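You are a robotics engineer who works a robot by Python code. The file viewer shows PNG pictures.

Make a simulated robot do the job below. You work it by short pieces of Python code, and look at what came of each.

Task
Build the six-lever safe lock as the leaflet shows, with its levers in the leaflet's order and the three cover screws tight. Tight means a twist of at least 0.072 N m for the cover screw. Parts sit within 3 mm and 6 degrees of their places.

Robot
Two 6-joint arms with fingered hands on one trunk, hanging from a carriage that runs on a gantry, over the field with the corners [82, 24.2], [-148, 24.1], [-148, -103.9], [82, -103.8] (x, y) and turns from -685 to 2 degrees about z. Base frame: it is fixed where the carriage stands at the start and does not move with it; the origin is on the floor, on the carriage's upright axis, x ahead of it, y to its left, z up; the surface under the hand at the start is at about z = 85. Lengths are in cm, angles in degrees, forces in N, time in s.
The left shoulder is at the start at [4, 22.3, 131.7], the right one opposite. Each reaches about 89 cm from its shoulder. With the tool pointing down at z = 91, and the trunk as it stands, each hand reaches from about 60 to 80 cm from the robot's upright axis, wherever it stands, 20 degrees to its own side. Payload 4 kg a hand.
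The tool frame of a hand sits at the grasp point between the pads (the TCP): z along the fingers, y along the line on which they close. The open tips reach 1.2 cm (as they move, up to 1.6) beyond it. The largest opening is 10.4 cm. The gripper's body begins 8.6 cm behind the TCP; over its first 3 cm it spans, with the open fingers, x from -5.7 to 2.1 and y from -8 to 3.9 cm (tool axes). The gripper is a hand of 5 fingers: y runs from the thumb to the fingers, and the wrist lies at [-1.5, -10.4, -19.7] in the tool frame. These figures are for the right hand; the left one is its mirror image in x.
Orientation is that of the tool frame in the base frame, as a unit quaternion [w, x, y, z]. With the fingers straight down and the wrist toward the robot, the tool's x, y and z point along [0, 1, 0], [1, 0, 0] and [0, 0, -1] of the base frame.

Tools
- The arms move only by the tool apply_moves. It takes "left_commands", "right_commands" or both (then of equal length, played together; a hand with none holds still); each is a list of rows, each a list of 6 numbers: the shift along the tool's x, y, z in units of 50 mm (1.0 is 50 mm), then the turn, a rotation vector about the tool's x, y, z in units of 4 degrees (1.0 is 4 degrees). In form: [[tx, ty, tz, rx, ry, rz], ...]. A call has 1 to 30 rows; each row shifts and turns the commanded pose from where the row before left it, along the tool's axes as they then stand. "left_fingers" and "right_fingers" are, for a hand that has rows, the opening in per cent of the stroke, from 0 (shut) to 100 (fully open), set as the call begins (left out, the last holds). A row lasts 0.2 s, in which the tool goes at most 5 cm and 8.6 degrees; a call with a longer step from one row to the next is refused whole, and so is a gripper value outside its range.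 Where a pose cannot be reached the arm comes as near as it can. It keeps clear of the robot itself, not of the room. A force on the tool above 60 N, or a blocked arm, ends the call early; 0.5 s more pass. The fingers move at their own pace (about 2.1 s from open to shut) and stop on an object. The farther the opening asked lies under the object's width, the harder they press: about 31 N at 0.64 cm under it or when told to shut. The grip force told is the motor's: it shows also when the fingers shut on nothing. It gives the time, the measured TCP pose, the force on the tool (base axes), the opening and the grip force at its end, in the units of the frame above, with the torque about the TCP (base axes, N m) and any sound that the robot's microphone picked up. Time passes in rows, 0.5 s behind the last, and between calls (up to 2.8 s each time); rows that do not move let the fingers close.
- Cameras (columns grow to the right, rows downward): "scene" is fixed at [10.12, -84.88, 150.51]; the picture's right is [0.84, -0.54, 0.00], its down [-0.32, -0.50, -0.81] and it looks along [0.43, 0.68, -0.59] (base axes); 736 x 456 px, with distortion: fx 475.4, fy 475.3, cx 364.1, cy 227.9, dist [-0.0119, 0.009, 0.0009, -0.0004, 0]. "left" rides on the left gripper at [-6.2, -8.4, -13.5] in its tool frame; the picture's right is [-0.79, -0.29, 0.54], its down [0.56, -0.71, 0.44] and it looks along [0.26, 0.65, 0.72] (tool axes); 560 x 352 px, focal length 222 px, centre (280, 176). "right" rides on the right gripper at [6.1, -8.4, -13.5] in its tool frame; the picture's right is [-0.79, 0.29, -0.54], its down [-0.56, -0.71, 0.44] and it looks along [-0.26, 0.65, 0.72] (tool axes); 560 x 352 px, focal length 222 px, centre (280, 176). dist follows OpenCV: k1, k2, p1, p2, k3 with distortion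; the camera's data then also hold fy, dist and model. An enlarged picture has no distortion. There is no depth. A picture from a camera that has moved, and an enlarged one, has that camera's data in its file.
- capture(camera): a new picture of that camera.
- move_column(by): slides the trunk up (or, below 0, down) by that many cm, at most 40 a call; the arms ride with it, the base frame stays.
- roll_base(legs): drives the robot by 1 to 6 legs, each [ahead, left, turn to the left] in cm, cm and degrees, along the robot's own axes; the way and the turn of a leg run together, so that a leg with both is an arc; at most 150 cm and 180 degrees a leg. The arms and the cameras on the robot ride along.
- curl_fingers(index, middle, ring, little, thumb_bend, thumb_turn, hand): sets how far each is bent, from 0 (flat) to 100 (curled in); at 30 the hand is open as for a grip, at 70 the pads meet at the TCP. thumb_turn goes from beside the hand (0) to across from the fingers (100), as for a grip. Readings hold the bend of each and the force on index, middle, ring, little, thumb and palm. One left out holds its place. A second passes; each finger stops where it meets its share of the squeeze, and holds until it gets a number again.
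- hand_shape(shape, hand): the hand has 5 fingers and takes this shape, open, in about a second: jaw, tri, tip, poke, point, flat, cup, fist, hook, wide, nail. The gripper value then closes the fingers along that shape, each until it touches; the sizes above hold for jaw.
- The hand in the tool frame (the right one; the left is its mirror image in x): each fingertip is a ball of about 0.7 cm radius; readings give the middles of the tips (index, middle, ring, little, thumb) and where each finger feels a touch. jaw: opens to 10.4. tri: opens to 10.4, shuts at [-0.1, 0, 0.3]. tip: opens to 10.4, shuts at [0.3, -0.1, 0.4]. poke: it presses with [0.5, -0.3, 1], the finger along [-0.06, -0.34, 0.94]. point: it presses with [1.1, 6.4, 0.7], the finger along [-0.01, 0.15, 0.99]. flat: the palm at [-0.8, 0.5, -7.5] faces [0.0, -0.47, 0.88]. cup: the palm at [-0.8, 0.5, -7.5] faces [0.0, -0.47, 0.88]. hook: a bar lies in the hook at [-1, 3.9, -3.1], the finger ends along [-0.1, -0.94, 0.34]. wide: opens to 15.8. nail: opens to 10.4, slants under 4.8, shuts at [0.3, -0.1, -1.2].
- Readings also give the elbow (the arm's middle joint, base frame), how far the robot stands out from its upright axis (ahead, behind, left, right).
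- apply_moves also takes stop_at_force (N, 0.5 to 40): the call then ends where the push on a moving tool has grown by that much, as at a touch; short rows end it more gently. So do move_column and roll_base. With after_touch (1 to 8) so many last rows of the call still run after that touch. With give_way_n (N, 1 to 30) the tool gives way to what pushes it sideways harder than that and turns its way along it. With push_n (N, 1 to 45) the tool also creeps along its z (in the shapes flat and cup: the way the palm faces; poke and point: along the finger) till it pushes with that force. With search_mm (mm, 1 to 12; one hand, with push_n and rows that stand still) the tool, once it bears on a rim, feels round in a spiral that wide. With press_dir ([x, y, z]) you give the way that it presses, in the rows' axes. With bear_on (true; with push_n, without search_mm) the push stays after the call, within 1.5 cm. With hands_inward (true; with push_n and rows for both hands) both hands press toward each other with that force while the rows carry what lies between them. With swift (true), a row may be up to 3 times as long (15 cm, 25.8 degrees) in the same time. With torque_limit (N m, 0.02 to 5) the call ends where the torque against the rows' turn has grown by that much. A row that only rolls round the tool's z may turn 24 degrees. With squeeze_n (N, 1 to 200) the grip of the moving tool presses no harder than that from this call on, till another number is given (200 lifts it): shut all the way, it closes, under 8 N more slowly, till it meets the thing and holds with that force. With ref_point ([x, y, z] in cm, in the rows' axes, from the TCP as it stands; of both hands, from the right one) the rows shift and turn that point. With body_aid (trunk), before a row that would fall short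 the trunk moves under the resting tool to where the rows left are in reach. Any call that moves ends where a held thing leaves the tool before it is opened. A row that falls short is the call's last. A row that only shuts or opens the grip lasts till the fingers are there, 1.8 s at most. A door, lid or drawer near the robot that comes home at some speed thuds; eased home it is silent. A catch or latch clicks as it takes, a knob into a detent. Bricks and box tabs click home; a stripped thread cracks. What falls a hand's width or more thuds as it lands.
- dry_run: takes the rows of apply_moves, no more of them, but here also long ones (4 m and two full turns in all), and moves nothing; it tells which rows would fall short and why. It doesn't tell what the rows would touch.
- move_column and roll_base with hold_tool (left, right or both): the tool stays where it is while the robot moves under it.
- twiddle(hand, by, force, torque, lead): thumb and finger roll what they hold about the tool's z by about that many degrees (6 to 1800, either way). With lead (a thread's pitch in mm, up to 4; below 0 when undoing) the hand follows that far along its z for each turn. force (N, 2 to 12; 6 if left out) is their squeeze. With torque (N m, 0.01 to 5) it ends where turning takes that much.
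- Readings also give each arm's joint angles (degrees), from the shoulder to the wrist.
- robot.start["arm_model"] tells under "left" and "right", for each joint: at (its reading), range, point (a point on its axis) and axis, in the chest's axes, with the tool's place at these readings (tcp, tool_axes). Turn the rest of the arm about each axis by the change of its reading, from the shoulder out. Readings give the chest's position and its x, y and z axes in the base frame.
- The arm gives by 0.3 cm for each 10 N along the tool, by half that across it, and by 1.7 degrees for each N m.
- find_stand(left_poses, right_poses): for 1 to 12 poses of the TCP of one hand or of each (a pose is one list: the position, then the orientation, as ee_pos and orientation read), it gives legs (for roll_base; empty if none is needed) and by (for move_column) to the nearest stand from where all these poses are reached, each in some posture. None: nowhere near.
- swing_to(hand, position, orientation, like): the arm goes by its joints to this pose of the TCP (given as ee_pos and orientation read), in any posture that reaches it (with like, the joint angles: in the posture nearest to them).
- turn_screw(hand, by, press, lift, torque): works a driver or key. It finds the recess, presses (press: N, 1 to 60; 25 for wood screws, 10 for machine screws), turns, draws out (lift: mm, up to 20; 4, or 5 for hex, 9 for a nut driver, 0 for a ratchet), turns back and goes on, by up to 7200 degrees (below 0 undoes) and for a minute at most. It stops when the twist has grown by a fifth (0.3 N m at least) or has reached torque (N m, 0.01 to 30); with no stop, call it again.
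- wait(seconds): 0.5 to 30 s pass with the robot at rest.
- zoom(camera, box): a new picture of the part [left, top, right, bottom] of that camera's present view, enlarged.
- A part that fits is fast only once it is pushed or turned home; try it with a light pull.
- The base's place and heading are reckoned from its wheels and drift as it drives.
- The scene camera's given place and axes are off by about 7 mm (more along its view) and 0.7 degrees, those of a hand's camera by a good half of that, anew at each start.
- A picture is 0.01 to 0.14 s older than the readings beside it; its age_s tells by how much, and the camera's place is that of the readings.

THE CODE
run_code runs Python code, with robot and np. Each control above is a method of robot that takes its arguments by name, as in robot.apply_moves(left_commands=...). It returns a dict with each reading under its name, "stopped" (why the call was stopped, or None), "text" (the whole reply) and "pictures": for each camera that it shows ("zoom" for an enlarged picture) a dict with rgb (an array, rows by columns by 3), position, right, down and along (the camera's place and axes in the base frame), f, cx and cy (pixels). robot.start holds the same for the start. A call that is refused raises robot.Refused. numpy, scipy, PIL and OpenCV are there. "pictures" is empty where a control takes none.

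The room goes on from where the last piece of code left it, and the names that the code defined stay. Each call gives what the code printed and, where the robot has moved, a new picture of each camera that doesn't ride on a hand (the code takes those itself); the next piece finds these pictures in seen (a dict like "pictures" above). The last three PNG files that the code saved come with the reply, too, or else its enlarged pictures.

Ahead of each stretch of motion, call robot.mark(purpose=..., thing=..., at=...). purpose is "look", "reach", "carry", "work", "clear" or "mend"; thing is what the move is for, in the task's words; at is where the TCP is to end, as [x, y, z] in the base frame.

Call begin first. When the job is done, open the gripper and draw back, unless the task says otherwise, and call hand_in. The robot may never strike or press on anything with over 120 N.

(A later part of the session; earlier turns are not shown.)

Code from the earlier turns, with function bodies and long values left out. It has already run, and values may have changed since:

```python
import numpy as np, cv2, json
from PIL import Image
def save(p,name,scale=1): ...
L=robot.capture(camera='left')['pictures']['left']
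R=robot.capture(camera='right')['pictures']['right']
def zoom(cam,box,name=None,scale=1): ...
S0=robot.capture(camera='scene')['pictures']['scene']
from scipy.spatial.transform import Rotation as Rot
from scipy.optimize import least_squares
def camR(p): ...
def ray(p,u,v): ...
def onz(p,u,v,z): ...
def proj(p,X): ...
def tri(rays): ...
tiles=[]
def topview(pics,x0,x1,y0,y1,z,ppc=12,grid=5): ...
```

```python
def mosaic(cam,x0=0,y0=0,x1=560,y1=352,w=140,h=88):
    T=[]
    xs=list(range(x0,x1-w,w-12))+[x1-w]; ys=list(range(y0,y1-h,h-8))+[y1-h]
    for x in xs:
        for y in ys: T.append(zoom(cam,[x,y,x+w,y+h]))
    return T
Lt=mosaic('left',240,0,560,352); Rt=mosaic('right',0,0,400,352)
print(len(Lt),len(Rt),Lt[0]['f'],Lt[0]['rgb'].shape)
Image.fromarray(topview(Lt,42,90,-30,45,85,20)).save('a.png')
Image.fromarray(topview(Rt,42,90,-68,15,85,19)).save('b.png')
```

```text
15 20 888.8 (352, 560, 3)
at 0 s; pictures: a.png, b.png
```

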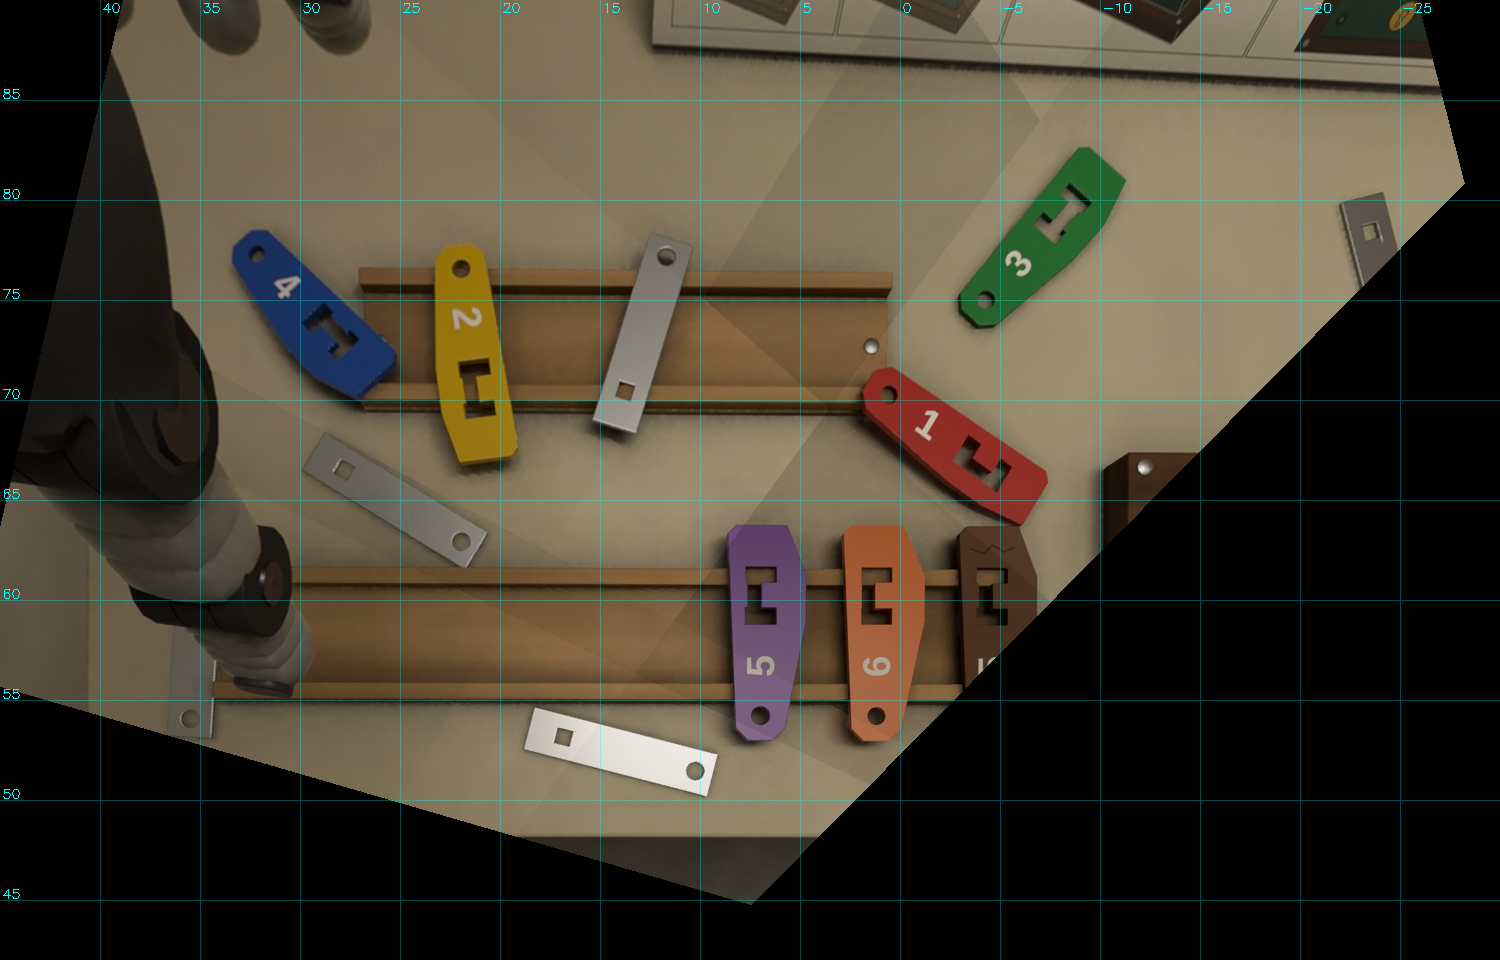

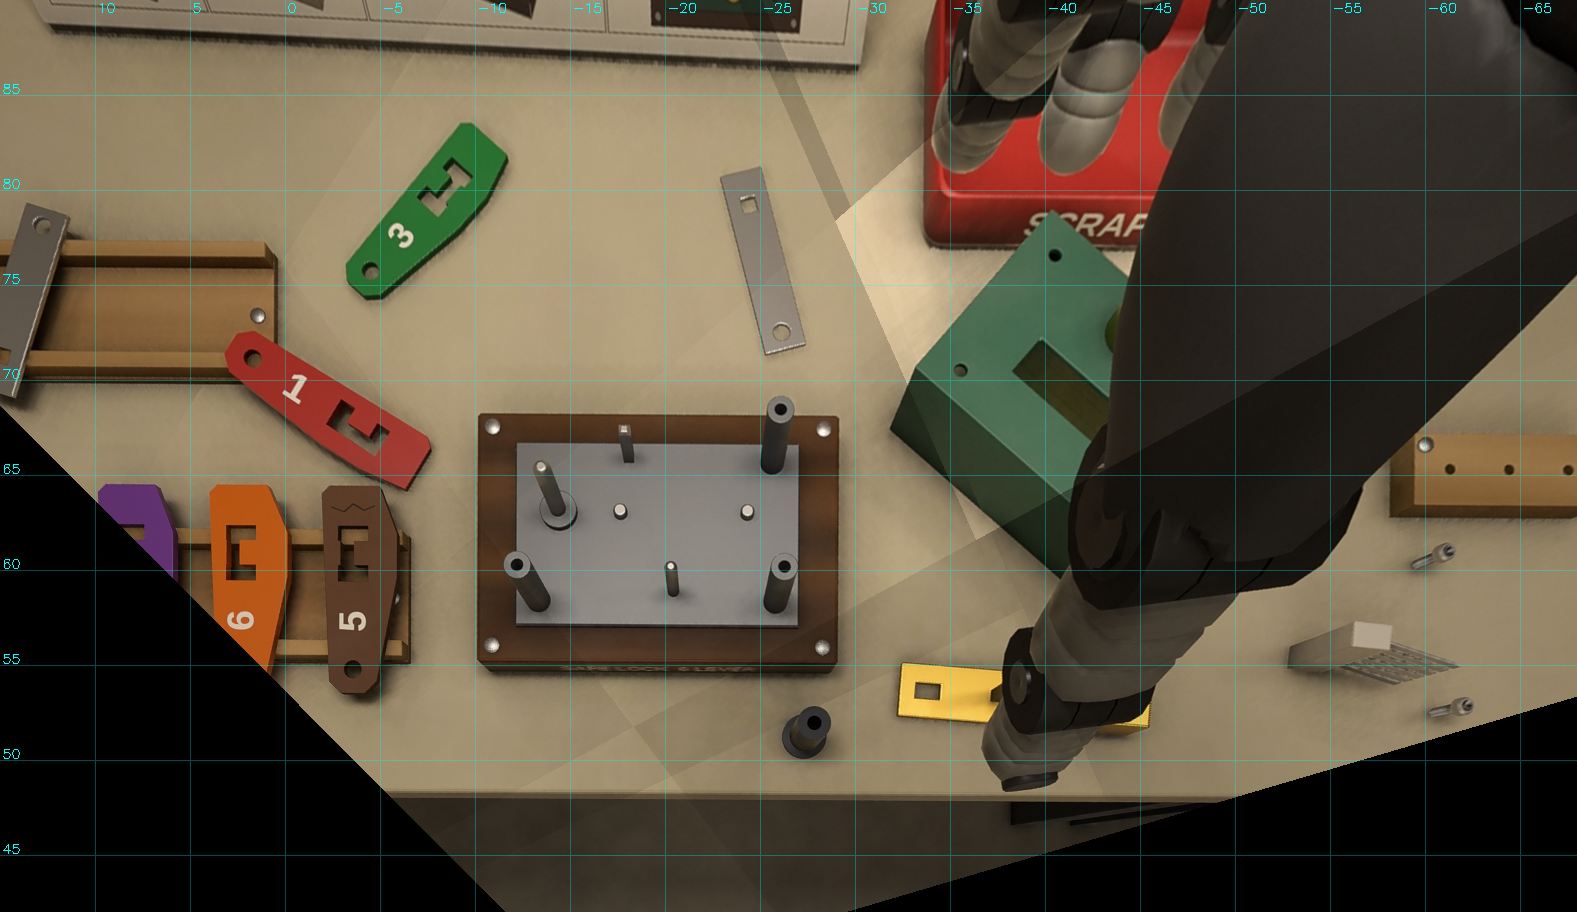

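```python
AM=robot.start['arm_model']
JI=[0,1,3,4,5,6]
def rodr(a,t):
    K=np.array([[0,-a[2],a[1]],[a[2],0,-a[0]],[-a[1],a[0],0]]);return np.eye(3)+np.sin(t)*K+(1-np.cos(t))*K@K
ARM={}
for h in ('left','right'):
    m=AM[h];ax=np.array(m['axis'])[JI];ax/=np.linalg.norm(ax,axis=1)[:,None]
    u,s,vt=np.linalg.svd(np.array(m['tool_axes']).T)
    ARM[h]=dict(q0=np.array(m['at'])[JI],rng=np.array(m['range'])[JI],pt=np.array(m['point'])[JI],ax=ax,tcp=np.array(m['tcp']),R=u@vt)
def fk(h,q,jac=False):
    A=ARM[h];R=np.eye(3);t=np.zeros(3);P=[];W=[]
    for i in range(6):
        P.append(R@A['pt'][i]+t);W.append(R@A['ax'][i])
        Ri=rodr(A['ax'][i],np.radians(q[i]-A['q0'][i]));ti=A['pt'][i]-Ri@A['pt'][i]
        t=R@ti+t;R=R@Ri
    p=R@A['tcp']+t;Rt=R@A['R']
    if jac:
        P=np.array(P);W=np.array(W);return p,Rt,np.vstack([np.cross(W,p-P).T,W.T*20]),P
    return p,Rt
def ik(h,p,R,q,it=40):
    A=ARM[h];q=np.array(q,float)
    for k in range(it):
        pc,Rc,J,P=fk(h,q,True)
        e=np.r_[p-pc,20*Rot.from_matrix(R@Rc.T).as_rotvec()]
        if np.linalg.norm(e)<.02:break
        dq=np.degrees(np.linalg.solve(J.T@J+1.0*np.eye(6),J.T@e));m=np.abs(dq).max()
        if m>20:dq*=20/m
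        q=np.clip(q+dq,A['rng'][:,0],A['rng'][:,1])
    return q,np.linalg.norm(e)
R0=np.array([[0,1,0],[1,0,0],[0,0,-1.]]).T
def Rz(a): return Rot.from_euler('z',a,degrees=True).as_matrix()
def Ryaw(a): return Rz(a)@R0
def margin(h,q):
    r=ARM[h]['rng'];return np.minimum(q-r[:,0],r[:,1]-q).min()
def yawrange(h,p):
    q0,e=ik(h,p,Ryaw(0),ARM[h]['q0'],80)
    y0=0
    if e>.1:
        y0=60 if h=='right' else -60
        q0,e=ik(h,p,Ryaw(y0),ARM[h]['q0'],80)
        if e>.1:return None
    out=[]
    for s in (-1,1):
        q=q0;y=y0
        while abs(y)<260:
            q2,e=ik(h,p,Ryaw(y+s*10),q,25)
            if e>.1:break
            q=q2;y+=s*10
        out.append(y)
    return out
for dz in (-46,-56,-66,-74):
    print('dz',dz)
    for x in (20,30,40,50,60):
        print(x,[ (y,yawrange('right',np.array([x,y,dz]))) for y in (-55,-40,-25,-10,0,10)])
```

```text
dz -46
20 [(-55, None), (-40, None), (-25, [-10, 10]), (-10, None), (0, None), (10, None)]
30 [(-55, [60, 130]), (-40, [-110, 10]), (-25, [-20, 110]), (-10, None), (0, None), (10, None)]
40 [(-55, [-130, 110]), (-40, [-110, 110]), (-25, [-120, 100]), (-10, [50, 90]), (0, None), (10, None)]
50 [(-55, [-150, 60]), (-40, [-130, 110]), (-25, [-120, 100]), (-10, [30, 110]), (0, None), (10, None)]
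60 [(-55, [-90, 20]), (-40, [-110, 70]), (-25, [-110, 100]), (-10, [0, 100]), (0, [50, 100]), (10, None)]
dz -56
20 [(-55, [30, 160]), (-40, [-140, 150]), (-25, [-50, 120]), (-10, [60, 120]), (0, None), (10, None)]
30 [(-55, [-180, 150]), (-40, [-140, 130]), (-25, [-140, 120]), (-10, [50, 120]), (0, None), (10, None)]
40 [(-55, [-170, 80]), (-40, [-150, 130]), (-25, [-140, 120]), (-10, [30, 130]), (0, None), (10, None)]
50 [(-55, [-110, 30]), (-40, [-140, 90]), (-25, [-150, 130]), (-10, [10, 140]), (0, [60, 120]), (10, None)]
60 [(-55, None), (-40, [-80, 40]), (-25, [-80, 70]), (-10, [-60, 80]), (0, [30, 70]), (10, None)]
dz -66
20 [(-55, [-190, 140]), (-40, [-170, 160]), (-25, [-170, 170]), (-10, [30, 160]), (0, None), (10, None)]
30 [(-55, [-170, 60]), (-40, [-170, 160]), (-25, [-160, 170]), (-10, [20, 180]), (0, None), (10, None)]
40 [(-55, [-120, 30]), (-40, [-150, 90]), (-25, [-160, 170]), (-10, [-20, 150]), (0, [60, 130]), (10, None)]
50 [(-55, None), (-40, [-90, 40]), (-25, [-90, 80]), (-10, [-70, 90]), (0, [30, 80]), (10, None)]
60 [(-55, None), (-40, None), (-25, [-30, 20]), (-10, None), (0, None), (10, None)]
dz -74
20 [(-55, [-20, 20]), (-40, [-170, 150]), (-25, [-160, 170]), (-10, [-50, 0]), (0, [-10, 10]), (10, None)]
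30 [(-55, [-30, 0]), (-40, [-150, 80]), (-25, [-160, 170]), (-10, [-70, 150]), (0, [-10, 10]), (10, None)]
40 [(-55, None), (-40, [-100, 40]), (-25, [-90, 80]), (-10, [-60, 90]), (0, [-20, 80]), (10, None)]
50 [(-55, None), (-40, None), (-25, [-30, 20]), (-10, None), (0, None), (10, None)]
60 [(-55, None), (-40, None), (-25, None), (-10, None), (0, None), (10, None)]
at 0 s; pictures: none, as the robot has not moved
```

```python
EX=np.array([0,-1.,0]);EY=np.array([-1.,0,0])   # patch columns -> -y, rows -> -x
def patch(pics,C,half,ppc,ex=EX,ey=EY,hy=None):
    hy=hy or half
    n=int(round(half*ppc));m=int(round(hy*ppc))
    a=np.arange(-n,n+1)/ppc;b=np.arange(-m,m+1)/ppc
    X=np.asarray(C,float)+a[None,:,None]*ex+b[:,None,None]*ey
    out=np.zeros(X.shape,np.uint8);done=np.zeros(X.shape[:2],bool)
    sc=[]
    for p in pics:
        uv=proj(p,C);h,w=p['rgb'].shape[:2];sc.append(min(uv[0],w-uv[0],uv[1],h-uv[1]))
    for i in np.argsort(sc)[::-1][:6]:
        p=pics[i];uv=proj(p,X).astype(np.float32);h,w=p['rgb'].shape[:2]
        mk=(uv[...,0]>1)&(uv[...,0]<w-2)&(uv[...,1]>1)&(uv[...,1]<h-2)&~done
        if mk.any():
            im=cv2.remap(p['rgb'],uv[...,0],uv[...,1],cv2.INTER_CUBIC);out[mk]=im[mk];done|=mk
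        if done.all():break
    return out
def gray(im): return cv2.cvtColor(im,cv2.COLOR_RGB2GRAY).astype(np.float32)
def match(T,pics,C,half,ppc,search,ex=EX,ey=EY):
    I=patch(pics,C,half+search,ppc,ex,ey)
    f=lambda a:cv2.GaussianBlur(gray(a),(0,0),1.0)
    r=cv2.matchTemplate(f(I),f(T),cv2.TM_CCOEFF_NORMED)
    j,i=np.unravel_index(r.argmax(),r.shape);s=r[j,i]
    if 0<j<r.shape[0]-1 and 0<i<r.shape[1]-1:
        di=.5*(r[j,i-1]-r[j,i+1])/(r[j,i-1]-2*s+r[j,i+1]);dj=.5*(r[j-1,i]-r[j+1,i])/(r[j-1,i]-2*s+r[j+1,i])
    else: return None,0
    return np.asarray(C)+ex*(i+di-(r.shape[1]-1)/2)/ppc+ey*(j+dj-(r.shape[0]-1)/2)/ppc,float(s)
def norm_obs(p,X):
    c=(np.asarray(X)-p['position'])@camR(p);return c[:2]/c[2]
def montage(ims,cols,name,labels=None):
    h=max(i.shape[0] for i in ims);w=max(i.shape[1] for i in ims);rows=(len(ims)+cols-1)//cols
    M=np.zeros((rows*(h+2),cols*(w+2),3),np.uint8)
    for k,i in enumerate(ims):
        i=np.ascontiguousarray(i).copy()
        if labels: cv2.putText(i,str(labels[k]),(2,13),0,.45,(0,255,255),1)
        M[k//cols*(h+2):k//cols*(h+2)+i.shape[0],k%cols*(w+2):k%cols*(w+2)+i.shape[1]]=i
    Image.fromarray(M).save(name)
Sp=lambda c,r:np.array([100-r/13,50-c/13,85.])
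Lp=lambda c,r:np.array([90-r/20,45-c/20,85.])
Rp=lambda c,r:np.array([90-r/19,15-c/19,85.])
picks={ # name: (half, scene, left, right)
'postA':(.5,(737,503),None,(517,565)),'postB':(.5,(901,502),None,(784,567)),'postC':(.5,(897,404),None,(780,409)),
'cov1':(.6,(1037,385),None,(960,370)),'cov2':(.6,(1096,312),None,(1055,255)),'sleeve':(.55,(963,616),None,(814,722)),
'blk1':(.55,(1414,456),None,(1450,469)),'blk2':(.55,(1454,455),None,(1509,469)),'blk3':(.55,(1493,455),None,(1568,470)),
'd4':(.8,(262,334),(287,287),None),'d2':(.9,(360,349),(467,318),None),'d5p':(.9,(545,566),(760,666),None),'d6':(.9,(618,566),(876,666),(241,620)),
'd5b':(.9,(691,565),None,(352,621)),'d1':(.9,(654,413),(927,424),(295,387)),'d3':(.9,(733,314),(1018,263),(401,236)),
'Er':(1.4,(988,375),None,(781,331)),'Es':(1.4,(965,290),(1371,231),(750,203)),'Ar':(.8,(489,310),(666,256),(42,225)),'Br':(1.3,(384,497),(461,541),None),'Bs':(1.4,(310,453),(344,468),None),'Cr':(1.3,(534,644),(695,770),None)}
VIEW={'S':dict(cam='scene',pics=tiles,st=-1),'L0':dict(cam='left',pics=Lt,st=0),'R0':dict(cam='right',pics=Rt,st=0)}
def rescale(p,X,z):
    o=p['position'];return o+(X-o)*(z-o[2])/(X[2]-o[2])
OBS={};ims=[];lab=[]
for n,(half,s,l,r) in picks.items():
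    seeds={'S':Sp(*s)}
    if l:seeds['L0']=Lp(*l)
    if r:seeds['R0']=Rp(*r)
    X,e=tri([(VIEW[v]['pics'][0]['position'],(P-VIEW[v]['pics'][0]['position'])/np.linalg.norm(P-VIEW[v]['pics'][0]['position'])) for v,P in seeds.items()])
    z=X[2];Cs=rescale(tiles[0],seeds['S'],z);T=patch(tiles,Cs,half,60)
    OBS[n]={'S':norm_obs(tiles[0],Cs)};ims.append(T);lab.append(n)
    for v in seeds:
        if v=='S':continue
        P=VIEW[v]['pics'];C,sc=match(T,P,rescale(P[0],seeds[v],z),half,60,.35)
        if C is not None:
            OBS[n][v]=norm_obs(P[0],C);ims.append(patch(P,C,half,60));lab.append(f'{v} {sc:.2f}')
    print(n,X,np.round(e,2))
montage(ims,9,'a.png',lab)
```

```text
postA [ 57.334 -13.579  90.771] [0.48 0.48]
postB [ 57.078 -25.458  91.195] [0.46 0.46]
postC [ 63.807 -25.285  91.423] [0.5 0.5]
cov1 [ 66.592 -33.67   89.842] [0.5 0.5]
cov2 [ 71.698 -37.943  89.985] [0.5 0.5]
sleeve [ 50.92  -27.191  88.291] [0.42 0.42]
blk1 [ 64.017 -59.39   86.628] [0.35 0.35]
blk2 [ 64.065 -62.393  86.61 ] [0.32 0.32]
blk3 [ 64.02  -65.336  86.637] [0.3 0.3]
d4 [75.332 30.822 84.615] [0.49 0.49]
d2 [73.177 21.57  85.619] [0.47 0.47]
d5p [56.334  7.208 85.606] [0.28 0.28]
d6 [56.544  1.617 85.818] [0.55 0.14 0.51]
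d5b [56.877 -3.419 85.111] [0.43 0.43]
d1 [68.401 -1.009 85.755] [0.66 0.05 0.62]
d3 [76.861 -5.996 84.899] [0.68 0.07 0.65]
Er [ 71.724 -25.965  85.208] [0.57 0.57]
Es [ 78.641 -24.045  84.828] [0.6  0.24 0.74]
Ar [76.492 11.774 85.811] [0.83 0.12 0.72]
Br [62.996 22.272 83.887] [0.32 0.32]
Bs [66.687 28.342 83.754] [0.42 0.42]
Cr [51.295 10.248 84.026] [0.24 0.24]
at 0 s; pictures: a.png
```

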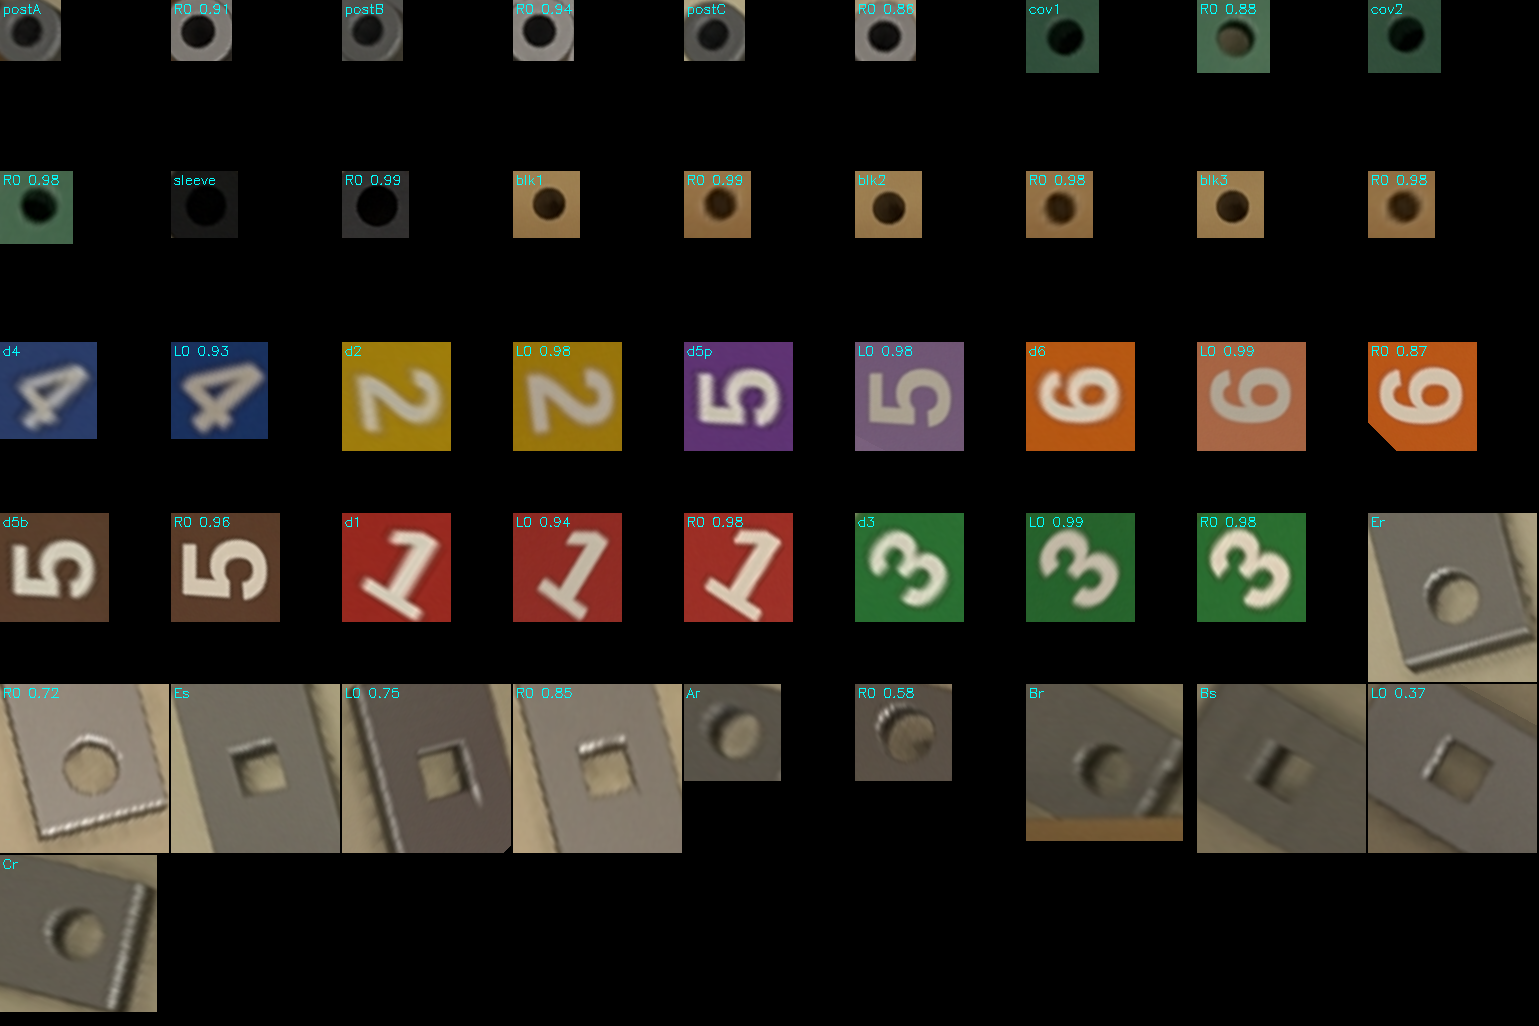

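```python
for n in ['Er','Es','Ar','Br','Bs','Cr']: OBS.pop(n,None)
tiles+= [zoom('scene',[x,y,x+120,y+74]) for x in (410,490) for y in (55,100)]
# leaflet plane from rough corner picks
def tri2(lst): return tri([ray(p,u,v) for p,u,v in lst])
cBR,_=tri2([(S0,508.5,235.5),(R,542/2,281/2)]);cTR,_=tri2([(S0,582,115),(R,720/2,70/2)]);cBL,_=tri2([(L,656/2,259/2),(R,236/2,36/2)])
print(cBR,cTR,cBL)
lx=(cBR-cBL);lx[2]=0;W_=np.linalg.norm(lx);lx/=W_;ly=(cBR-cTR);ly-=lx*(ly@lx);H_=np.linalg.norm(ly);ly/=H_
print(W_,H_,lx,ly)
Cc=cBR-lx*W_/2-ly*H_/2
def full(pics,C,hx,hy,ppc,ex,ey):
    a=np.arange(-hx*ppc,hx*ppc+1)/ppc;b=np.arange(-hy*ppc,hy*ppc+1)/ppc
    X=np.asarray(C,float)+a[None,:,None]*ex+b[:,None,None]*ey;out=np.zeros(X.shape,np.uint8)
    for p in pics:
        uv=proj(p,X).astype(np.float32);h,w=p['rgb'].shape[:2]
        mk=(uv[...,0]>1)&(uv[...,0]<w-2)&(uv[...,1]>1)&(uv[...,1]<h-2)&(((X-p['position'])@camR(p))[...,2]>0)
        if mk.any(): out[mk]=cv2.remap(p['rgb'],uv[...,0],uv[...,1],cv2.INTER_CUBIC)[mk]
    return out
montage([full(P,Cc,22,17,16,lx,ly) for P in (tiles,Lt,Rt)],2,'a.png')
```

```text
[ 84.971 -29.586  85.767] [ 98.063 -30.603 111.971] [88.593 12.254 84.752]
41.99612907416275 29.310399108253286 [-0.086 -0.996  0.   ] [-0.446  0.039 -0.894]
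at 0 s; pictures: a.png
```

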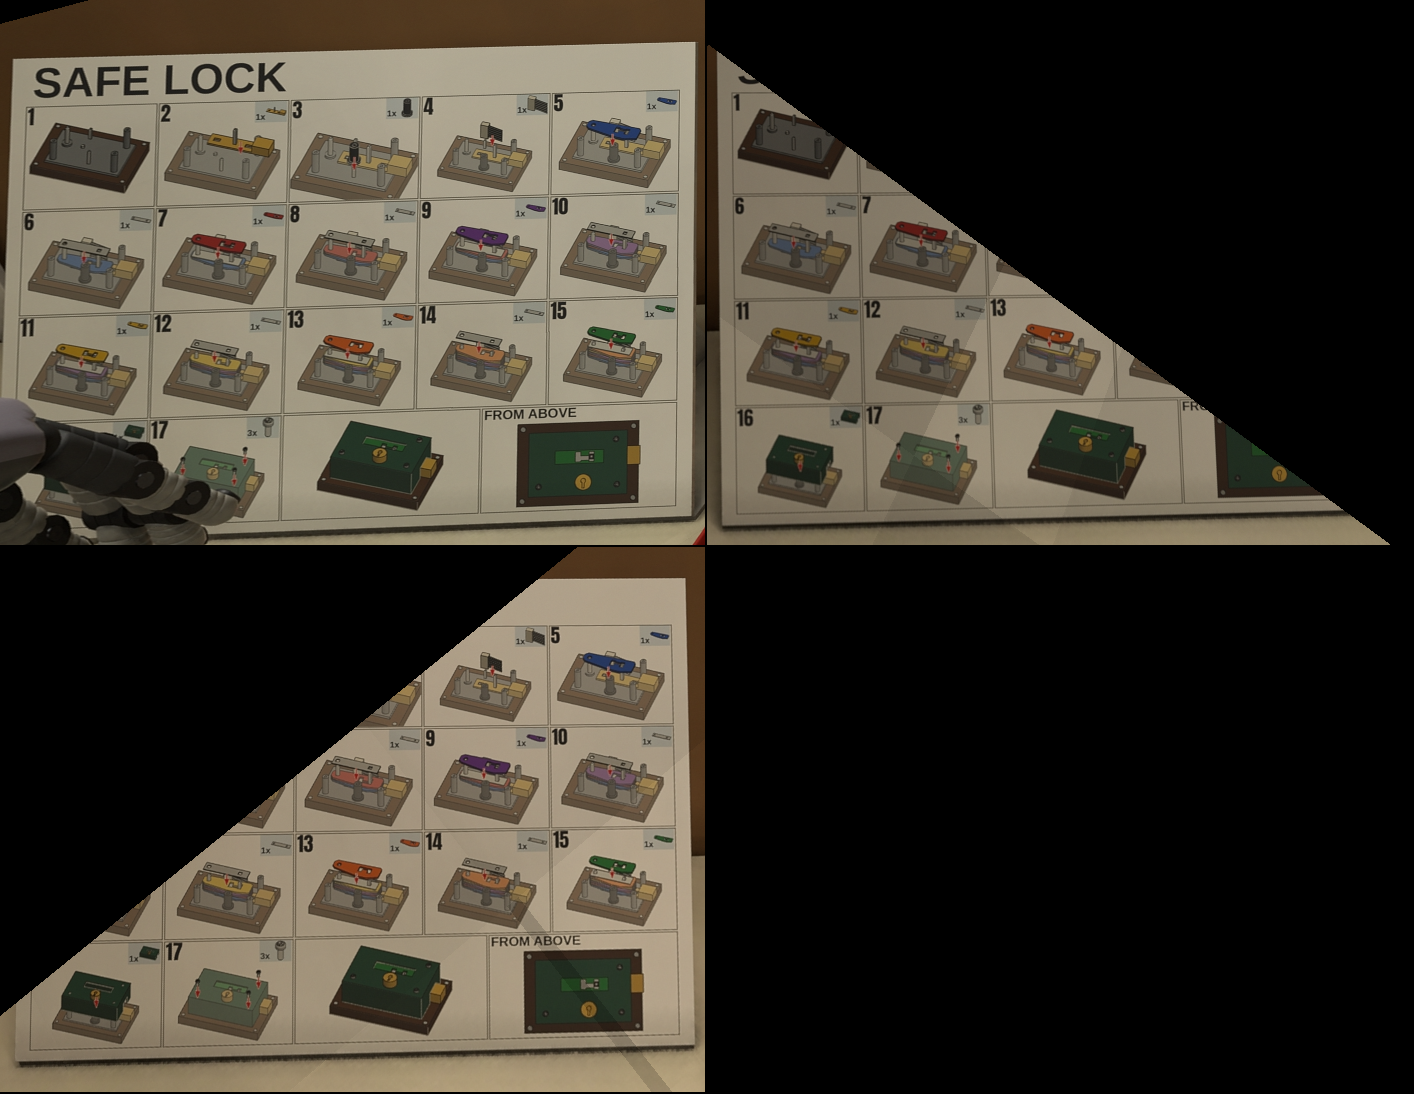

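```python
lp=lambda c,r:Cc+lx*(c/16-22)+ly*(r/16-17)
leafS={'n1':(31,117),'n2':(165,113),'n4':(428,107),'n5':(557,103),'n6':(29,222),'n7':(161,218),'n8':(295,214),'n9':(426,211),'n10':(559,207),'n11':(27,328),'n12':(163,324),'n13':(296,319),'n14':(427,315),'n15':(558,311),'n17':(159,430),'key1':(379,455),'key2':(583,482),'abv':(555,413),'scr':(262,430)}
leafL={'n1':(739-707,104),'n6':(740-707,207),'n7':(867-707,206),'n11':(743-707,311),'n12':(873-707,310),'n13':(999-707,308),'n17':(875-707,414),'key1':(1085-707,446),'key2':(1279-707,474),'scr':(972-707,416)}
leafR={'n5':(555,636-547),'n9':(429,739-547),'n10':(559,737-547),'n13':(305,843-547),'n14':(433,841-547),'n15':(560,839-547),'n17':(174,951-547),'key1':(390,979-547),'key2':(589,1009-547),'abv':(558,941-547),'scr':(274,951-547)}
LEAF=list(leafS)
for n,s in leafS.items():
    C0=lp(*s);T=patch(tiles,C0,1.1,40,lx,ly);OBS[n]={'S':norm_obs(tiles[0],C0)}
    for v,d in (('L0',leafL),('R0',leafR)):
        if n in d:
            C,sc=match(T,VIEW[v]['pics'],lp(*d[n]),1.1,40,.4,lx,ly)
            if sc>.75:OBS[n][v]=norm_obs(VIEW[v]['pics'][0],C)
            print(n,v,round(sc,2),end='; ')
    if len(OBS[n])<2:OBS.pop(n)
CAL={c:np.zeros(6) for c in ('scene','left','right')}
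PRI={'scene':np.r_[.6,.6,1.2,np.radians([.6]*3)],'left':np.r_[[.35]*3,np.radians([.4]*3)],'right':np.r_[[.35]*3,np.radians([.4]*3)]}
SAMEZ=[['postA','postB','postC'],['cov1','cov2'],['blk1','blk2','blk3'],['d2','d5p','d6','d5b']]
PT={};STA={0:np.zeros(3)};STC={0:np.zeros(2)};DV={}
def campose(p,cam,cal,st=None,stc=None,dv=None):
    Rn=camR(p);o=np.array(p['position'])+Rn@cal[:3];Rc=Rn@Rot.from_rotvec(cal[3:]).as_matrix()
    if dv is not None:o=o+dv[:3];Rc=Rot.from_rotvec(dv[3:]).as_matrix()@Rc
    if st is not None:
        Q=Rz(st[2]);c=np.r_[stc,0];o=Q@(o-c)+c+np.r_[st[:2],0];Rc=Q@Rc
    return o,Rc
def BA(verbose=True,extra=None):
    names=[n for n in OBS if len(OBS[n])>=2];sts=[s for s in STA if s!=0];hv=[v for v in VIEW if VIEW[v]['cam']!='scene' and any(v in OBS[n] for n in names)]
    for n in names:
        if n not in PT:
            rs=[]
            for v,xy in OBS[n].items():
                V=VIEW[v];o,Rc=campose(V['pics'][0],V['cam'],CAL[V['cam']],STA.get(V['st']),STC.get(V['st']));d=Rc@np.r_[xy,1];rs.append((o,d/np.linalg.norm(d)))
            PT[n]=tri(rs)[0]
    x0=np.concatenate([CAL[c] for c in CAL]+[STA[s] for s in sts]+[DV.get(v,np.zeros(6)) for v in hv]+[PT[n] for n in names])
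    def unpack(x):
        cal={c:x[6*i:6*i+6] for i,c in enumerate(CAL)};k=18;sta={0:np.zeros(3)}
        for s in sts:sta[s]=x[k:k+3];k+=3
        dv={}
        for v in hv:dv[v]=x[k:k+6];k+=6
        return cal,sta,dv,{n:x[k+3*i:k+3*i+3] for i,n in enumerate(names)}
    def res(x,rep=False):
        cal,sta,dv,pt=unpack(x);r=[cal[c]/PRI[c] for c in cal]+[sta[s]/np.array([2,2,1.5]) for s in sts]+[dv[v]/np.r_[[.04]*3,np.radians([.08]*3)] for v in hv]
        cp={v:campose(V['pics'][0],V['cam'],cal[V['cam']],sta.get(V['st']),STC.get(V['st']),dv.get(v)) for v,V in VIEW.items() if V['cam']=='scene' or v in hv};out={}
        for n in names:
            for v,xy in OBS[n].items():
                o,Rc=cp[v];c=(pt[n]-o)@Rc;e=(c[:2]/c[2]-xy)*c[2];r.append(e/.02);out[(n,v)]=np.linalg.norm(e)
        for g in SAMEZ:
            g=[n for n in g if n in pt]
            if len(g)>1:z=np.array([pt[n][2] for n in g]);r.append((z-z.mean())/.01)
        if extra:r+=extra(cal,sta,dv,pt,cp)
        return out if rep else np.concatenate(r)
    s=least_squares(res,x0,loss='soft_l1',f_scale=2,x_scale='jac',max_nfev=40)
    cal,sta,dv,pt=unpack(s.x);CAL.update(cal);STA.update(sta);PT.update(pt);DV.update(dv)
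    e=res(s.x,True);sd=np.sqrt(np.diag(np.linalg.inv(s.jac.T@s.jac)))
    if verbose:
        for i,c in enumerate(CAL):print(c,CAL[c][:3],np.degrees(CAL[c][3:]),'sd',sd[6*i:6*i+3],np.degrees(sd[6*i+3:6*i+6]))
        print('rms',np.sqrt(np.mean(np.square(list(e.values())))),[(k,round(v,3)) for k,v in sorted(e.items(),key=lambda t:-t[1])[:5]])
        print('stands',{s:STA[s] for s in sts})
print();BA()
for n in PT:print(n,PT[n])
```

```text
n1 L0 0.97; n5 R0 0.97; n6 L0 0.98; n7 L0 0.95; n9 R0 0.98; n10 R0 0.97; n11 L0 0.97; n12 L0 0.96; n13 L0 0.95; n13 R0 0.98; n14 R0 0.98; n15 R0 0.98; n17 L0 0.75; n17 R0 0.77; key1 L0 0.97; key1 R0 0.98; key2 L0 0.77; key2 R0 0.99; abv R0 0.97; scr L0 0.92; scr R0 0.96; 
scene [ 0.273 -0.16  -0.681] [0.259 0.136 0.408] sd [0.395 0.351 0.841] [0.091 0.199 0.189]
left [ 0.034 -0.097 -0.097] [ 0.208  0.383 -0.291] sd [0.303 0.282 0.268] [0.201 0.172 0.202]
right [-0.256  0.027  0.037] [-0.144 -0.016 -0.215] sd [0.278 0.251 0.24 ] [0.199 0.178 0.184]
rms 0.0032598167520356256 [(('blk1', 'S'), np.float64(0.008)), (('postC', 'R0'), np.float64(0.007)), (('cov1', 'R0'), np.float64(0.007)), (('d6', 'S'), np.float64(0.006)), (('postC', 'S'), np.float64(0.006))]
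stands {}
postA [ 57.207 -13.938  91.605]
postB [ 57.151 -25.529  91.605]
postC [ 64.026 -25.301  91.606]
cov1 [ 66.902 -33.667  89.815]
cov2 [ 72.111 -37.978  89.814]
sleeve [ 50.991 -27.171  88.744]
blk1 [ 64.284 -59.569  86.449]
blk2 [ 64.339 -62.606  86.447]
blk3 [ 64.303 -65.575  86.448]
d4 [75.159 29.764 85.904]
d2 [73.178 20.885 86.656]
d5p [56.496  6.787 86.655]
d6 [56.434  1.168 86.655]
d5b [56.455 -4.418 86.655]
d1 [68.316 -1.276 86.349]
d3 [76.712 -6.344 85.459]
n1 [100.381  10.083 108.301]
n5 [ 98.885 -22.04  108.333]
n6 [ 97.087  10.127 102.607]
n7 [ 96.731   2.188 102.617]
n9 [ 95.974 -13.917 102.579]
n10 [ 95.583 -22.101 102.594]
n11 [93.802 10.184 96.9  ]
n12 [93.417  2.033 96.881]
n13 [93.073 -5.994 96.923]
n14 [ 92.705 -13.951  96.916]
n15 [ 92.332 -21.965  96.906]
n17 [90.137  2.223 91.213]
key1 [ 88.541 -11.     89.444]
key2 [ 86.91  -23.389  87.612]
abv [ 89.169 -21.716  91.381]
scr [89.755 -3.949 91.016]
at 0 s; pictures: none, as the robot has not moved
```

```python
def fixp(p,cam,st=0,dv=None):
    o,Rc=campose(p,cam,CAL[cam],None if cam=='scene' else STA.get(st),STC.get(st),dv)
    q=dict(p);q['position']=o;q['right'],q['down'],q['along']=Rc.T;return q
def V(v): return [fixp(p,VIEW[v]['cam'],VIEW[v]['st'],DV.get(v)) for p in VIEW[v]['pics']]
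def top(pics,C,hx,hy,ppc,grid=1,ang=0,marks=()):
    # hx: half extent along columns (-y), hy: along rows (-x); grid labels relative to C when ang given
    ex=Rz(ang)@EX;ey=Rz(ang)@EY
    im=patch(pics,C,hx,ppc,ex,ey,hy).copy();H,W=im.shape[:2];n=(W-1)/2;m=(H-1)/2
    if grid:
        ov=im.copy();c0=(0,0) if ang else (C[0],C[1])
        for x in np.arange(np.ceil((c0[0]-hy)/grid)*grid,c0[0]+hy,grid):
            r=int(round(m-(x-c0[0])*ppc));cv2.line(ov,(0,r),(W,r),(0,255,255),1);[cv2.putText(t,f'{x:g}',(2,r-2),0,.42,(0,255,255),1) for t in(im,ov)]
        for y in np.arange(np.ceil((c0[1]-hx)/grid)*grid,c0[1]+hx,grid):
            c=int(round(n-(y-c0[1])*ppc));cv2.line(ov,(c,0),(c,H),(0,255,255),1);[cv2.putText(t,f'{y:g}',(c+2,H-4),0,.42,(0,255,255),1) for t in(im,ov)]
        im=cv2.addWeighted(im,.8,ov,.2,0)
    for X in marks:
        X=np.asarray(X,float)
        X=rescale(pics[0],X,C[2]) if len(X)==3 else np.r_[X,C[2]]
        cv2.drawMarker(im,(int(round(n+(X-C)@ex*ppc)),int(round(m+(X-C)@ey*ppc))),(255,0,255),cv2.MARKER_CROSS,9,1)
    return im
def bright(im,g=.6): return (255*(im/255.)**g).astype(np.uint8)
S=V('S');R0v=V('R0');L0v=V('L0')
Image.fromarray(top(R0v,np.array([61,-20,87.3]),10,7.5,70)).save('a.png')
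Image.fromarray(bright(top(S,np.array([61,-20,87.3]),10,7.5,70),.75)).save('b.png')
```

```text
at 0 s; pictures: a.png, b.png
```

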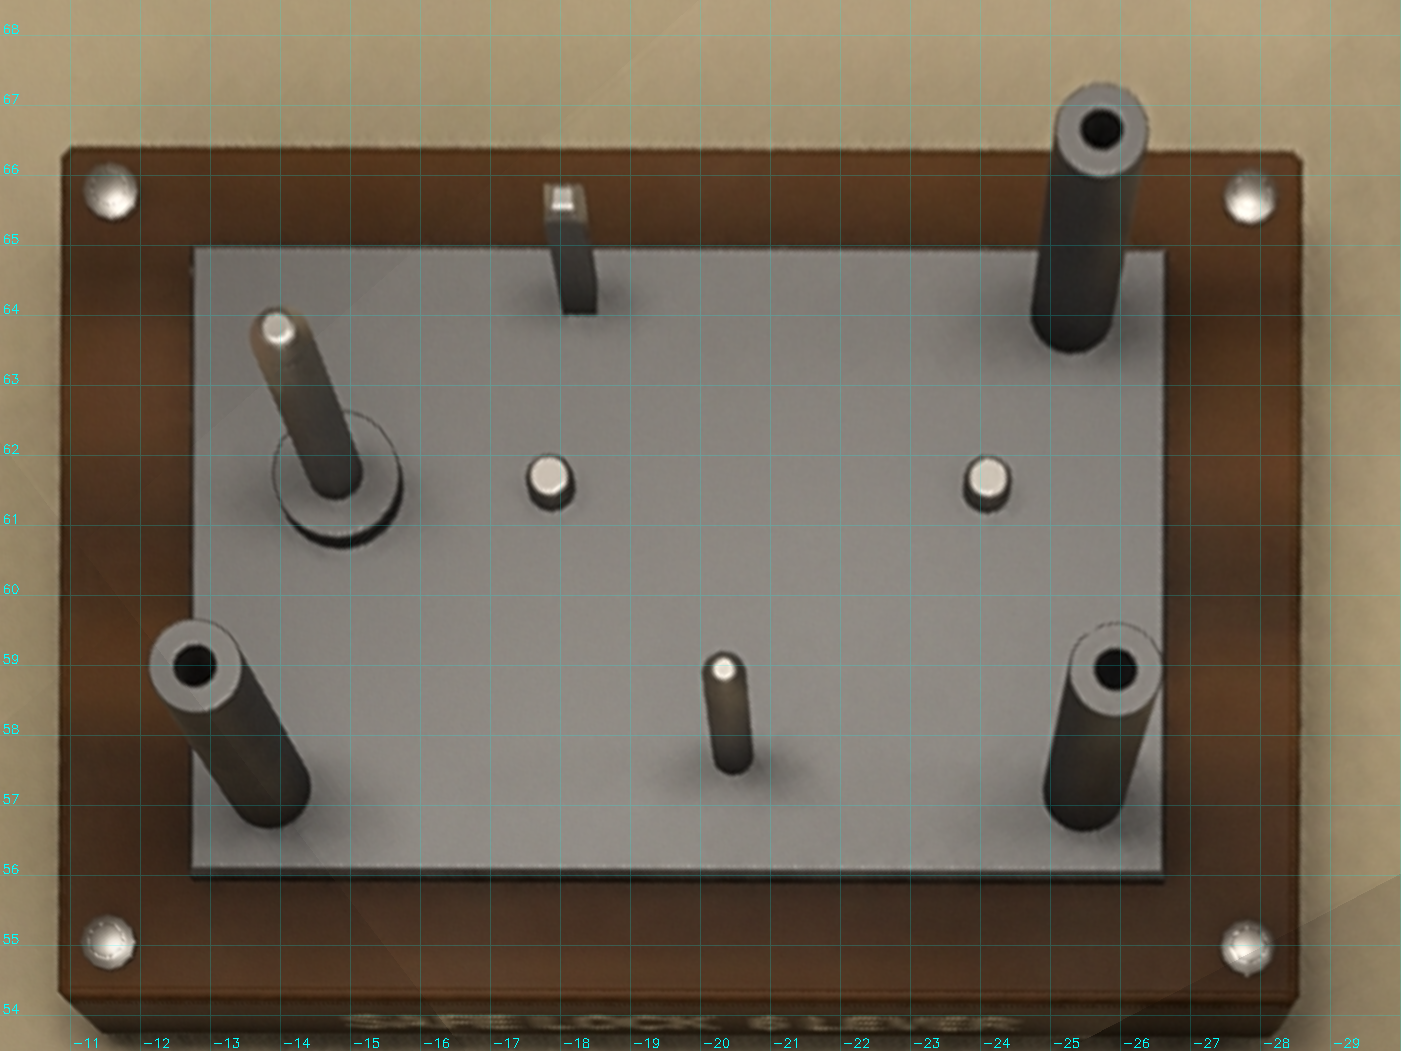

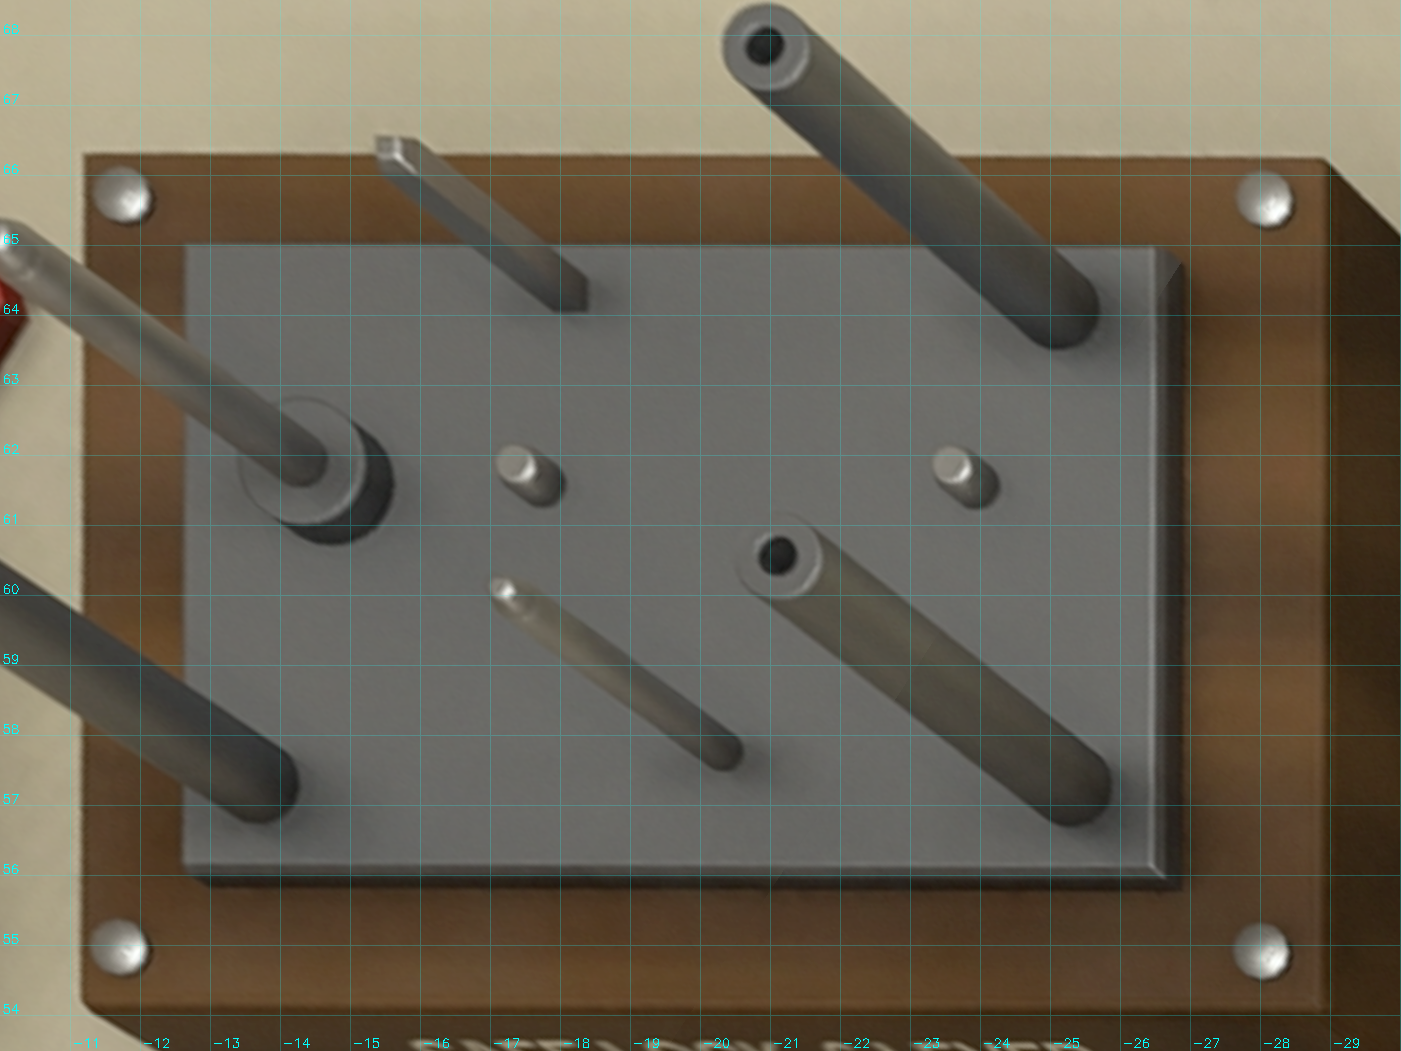

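```python
def tp(C,hx,hy,ppc,c,r,ang=0):
    return np.asarray(C,float)+Rz(ang)@(EX*(c-round(hx*ppc))/ppc+EY*(r-round(hy*ppc))/ppc)
def rayto(pics,X):
    o=pics[0]['position'];d=X-o;return o,d/np.linalg.norm(d)
C=np.array([61,-20,87.3]);G={}
for n,(r,s) in dict(piv=((277,327),(0,235)),sq=((563,198),(389,147)),g1=((548,475),(514,464)),g2=((988,477),(951,465)),key=((723,668),(502,590)),p1=((194,248),(185,244)),p2=((1165,251),(1157,248)),p3=((192,866),(184,863)),p4=((1163,871),(1155,866)),col=((337,474),(302,461)),w1=((70,147),(84,154)),w4=((1298,997),(1323,1005))).items():
    G[n],e=tri([rayto(R0v,tp(C,10,7.5,70,*r)),rayto(S,tp(C,10,7.5,70,*s))]);print(n,G[n],np.round(e,3))
montage([bright(top(P,np.array([52.5,-35,85.45]),12,4.5,60),.75) for P in (S,R0v)],1,'a.png')
montage([bright(top(P,np.array([56,-57.5,85.1]),7.5,6,52),.75) for P in (S,R0v)],2,'b.png')
Image.fromarray(bright(top(S,np.array([65.5,-41,89.815]),11,10,45),.7)).save('c.png')
```

```text
piv [ 61.563 -14.883  91.424] [0.015 0.015]
sq [ 64.16  -18.323  89.821] [0.011 0.011]
g1 [ 61.46  -17.887  87.81 ] [0.002 0.002]
g2 [ 61.435 -24.085  87.814] [0.003 0.003]
key [ 57.663 -20.471  90.382] [0.006 0.006]
p1 [ 64.881 -12.81   87.445] [0.007 0.007]
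p2 [ 64.857 -26.63   87.409] [0.005 0.005]
p3 [ 56.082 -12.775  87.428] [0.003 0.003]
p4 [ 56.032 -26.605  87.413] [0.013 0.013]
col [ 61.464 -14.925  87.847] [0.005 0.005]
w1 [ 66.524 -10.928  87.07 ] [0.017 0.017]
w4 [ 54.361 -28.606  86.969] [0.009 0.009]
at 0 s; pictures: a.png, b.png, c.png
```

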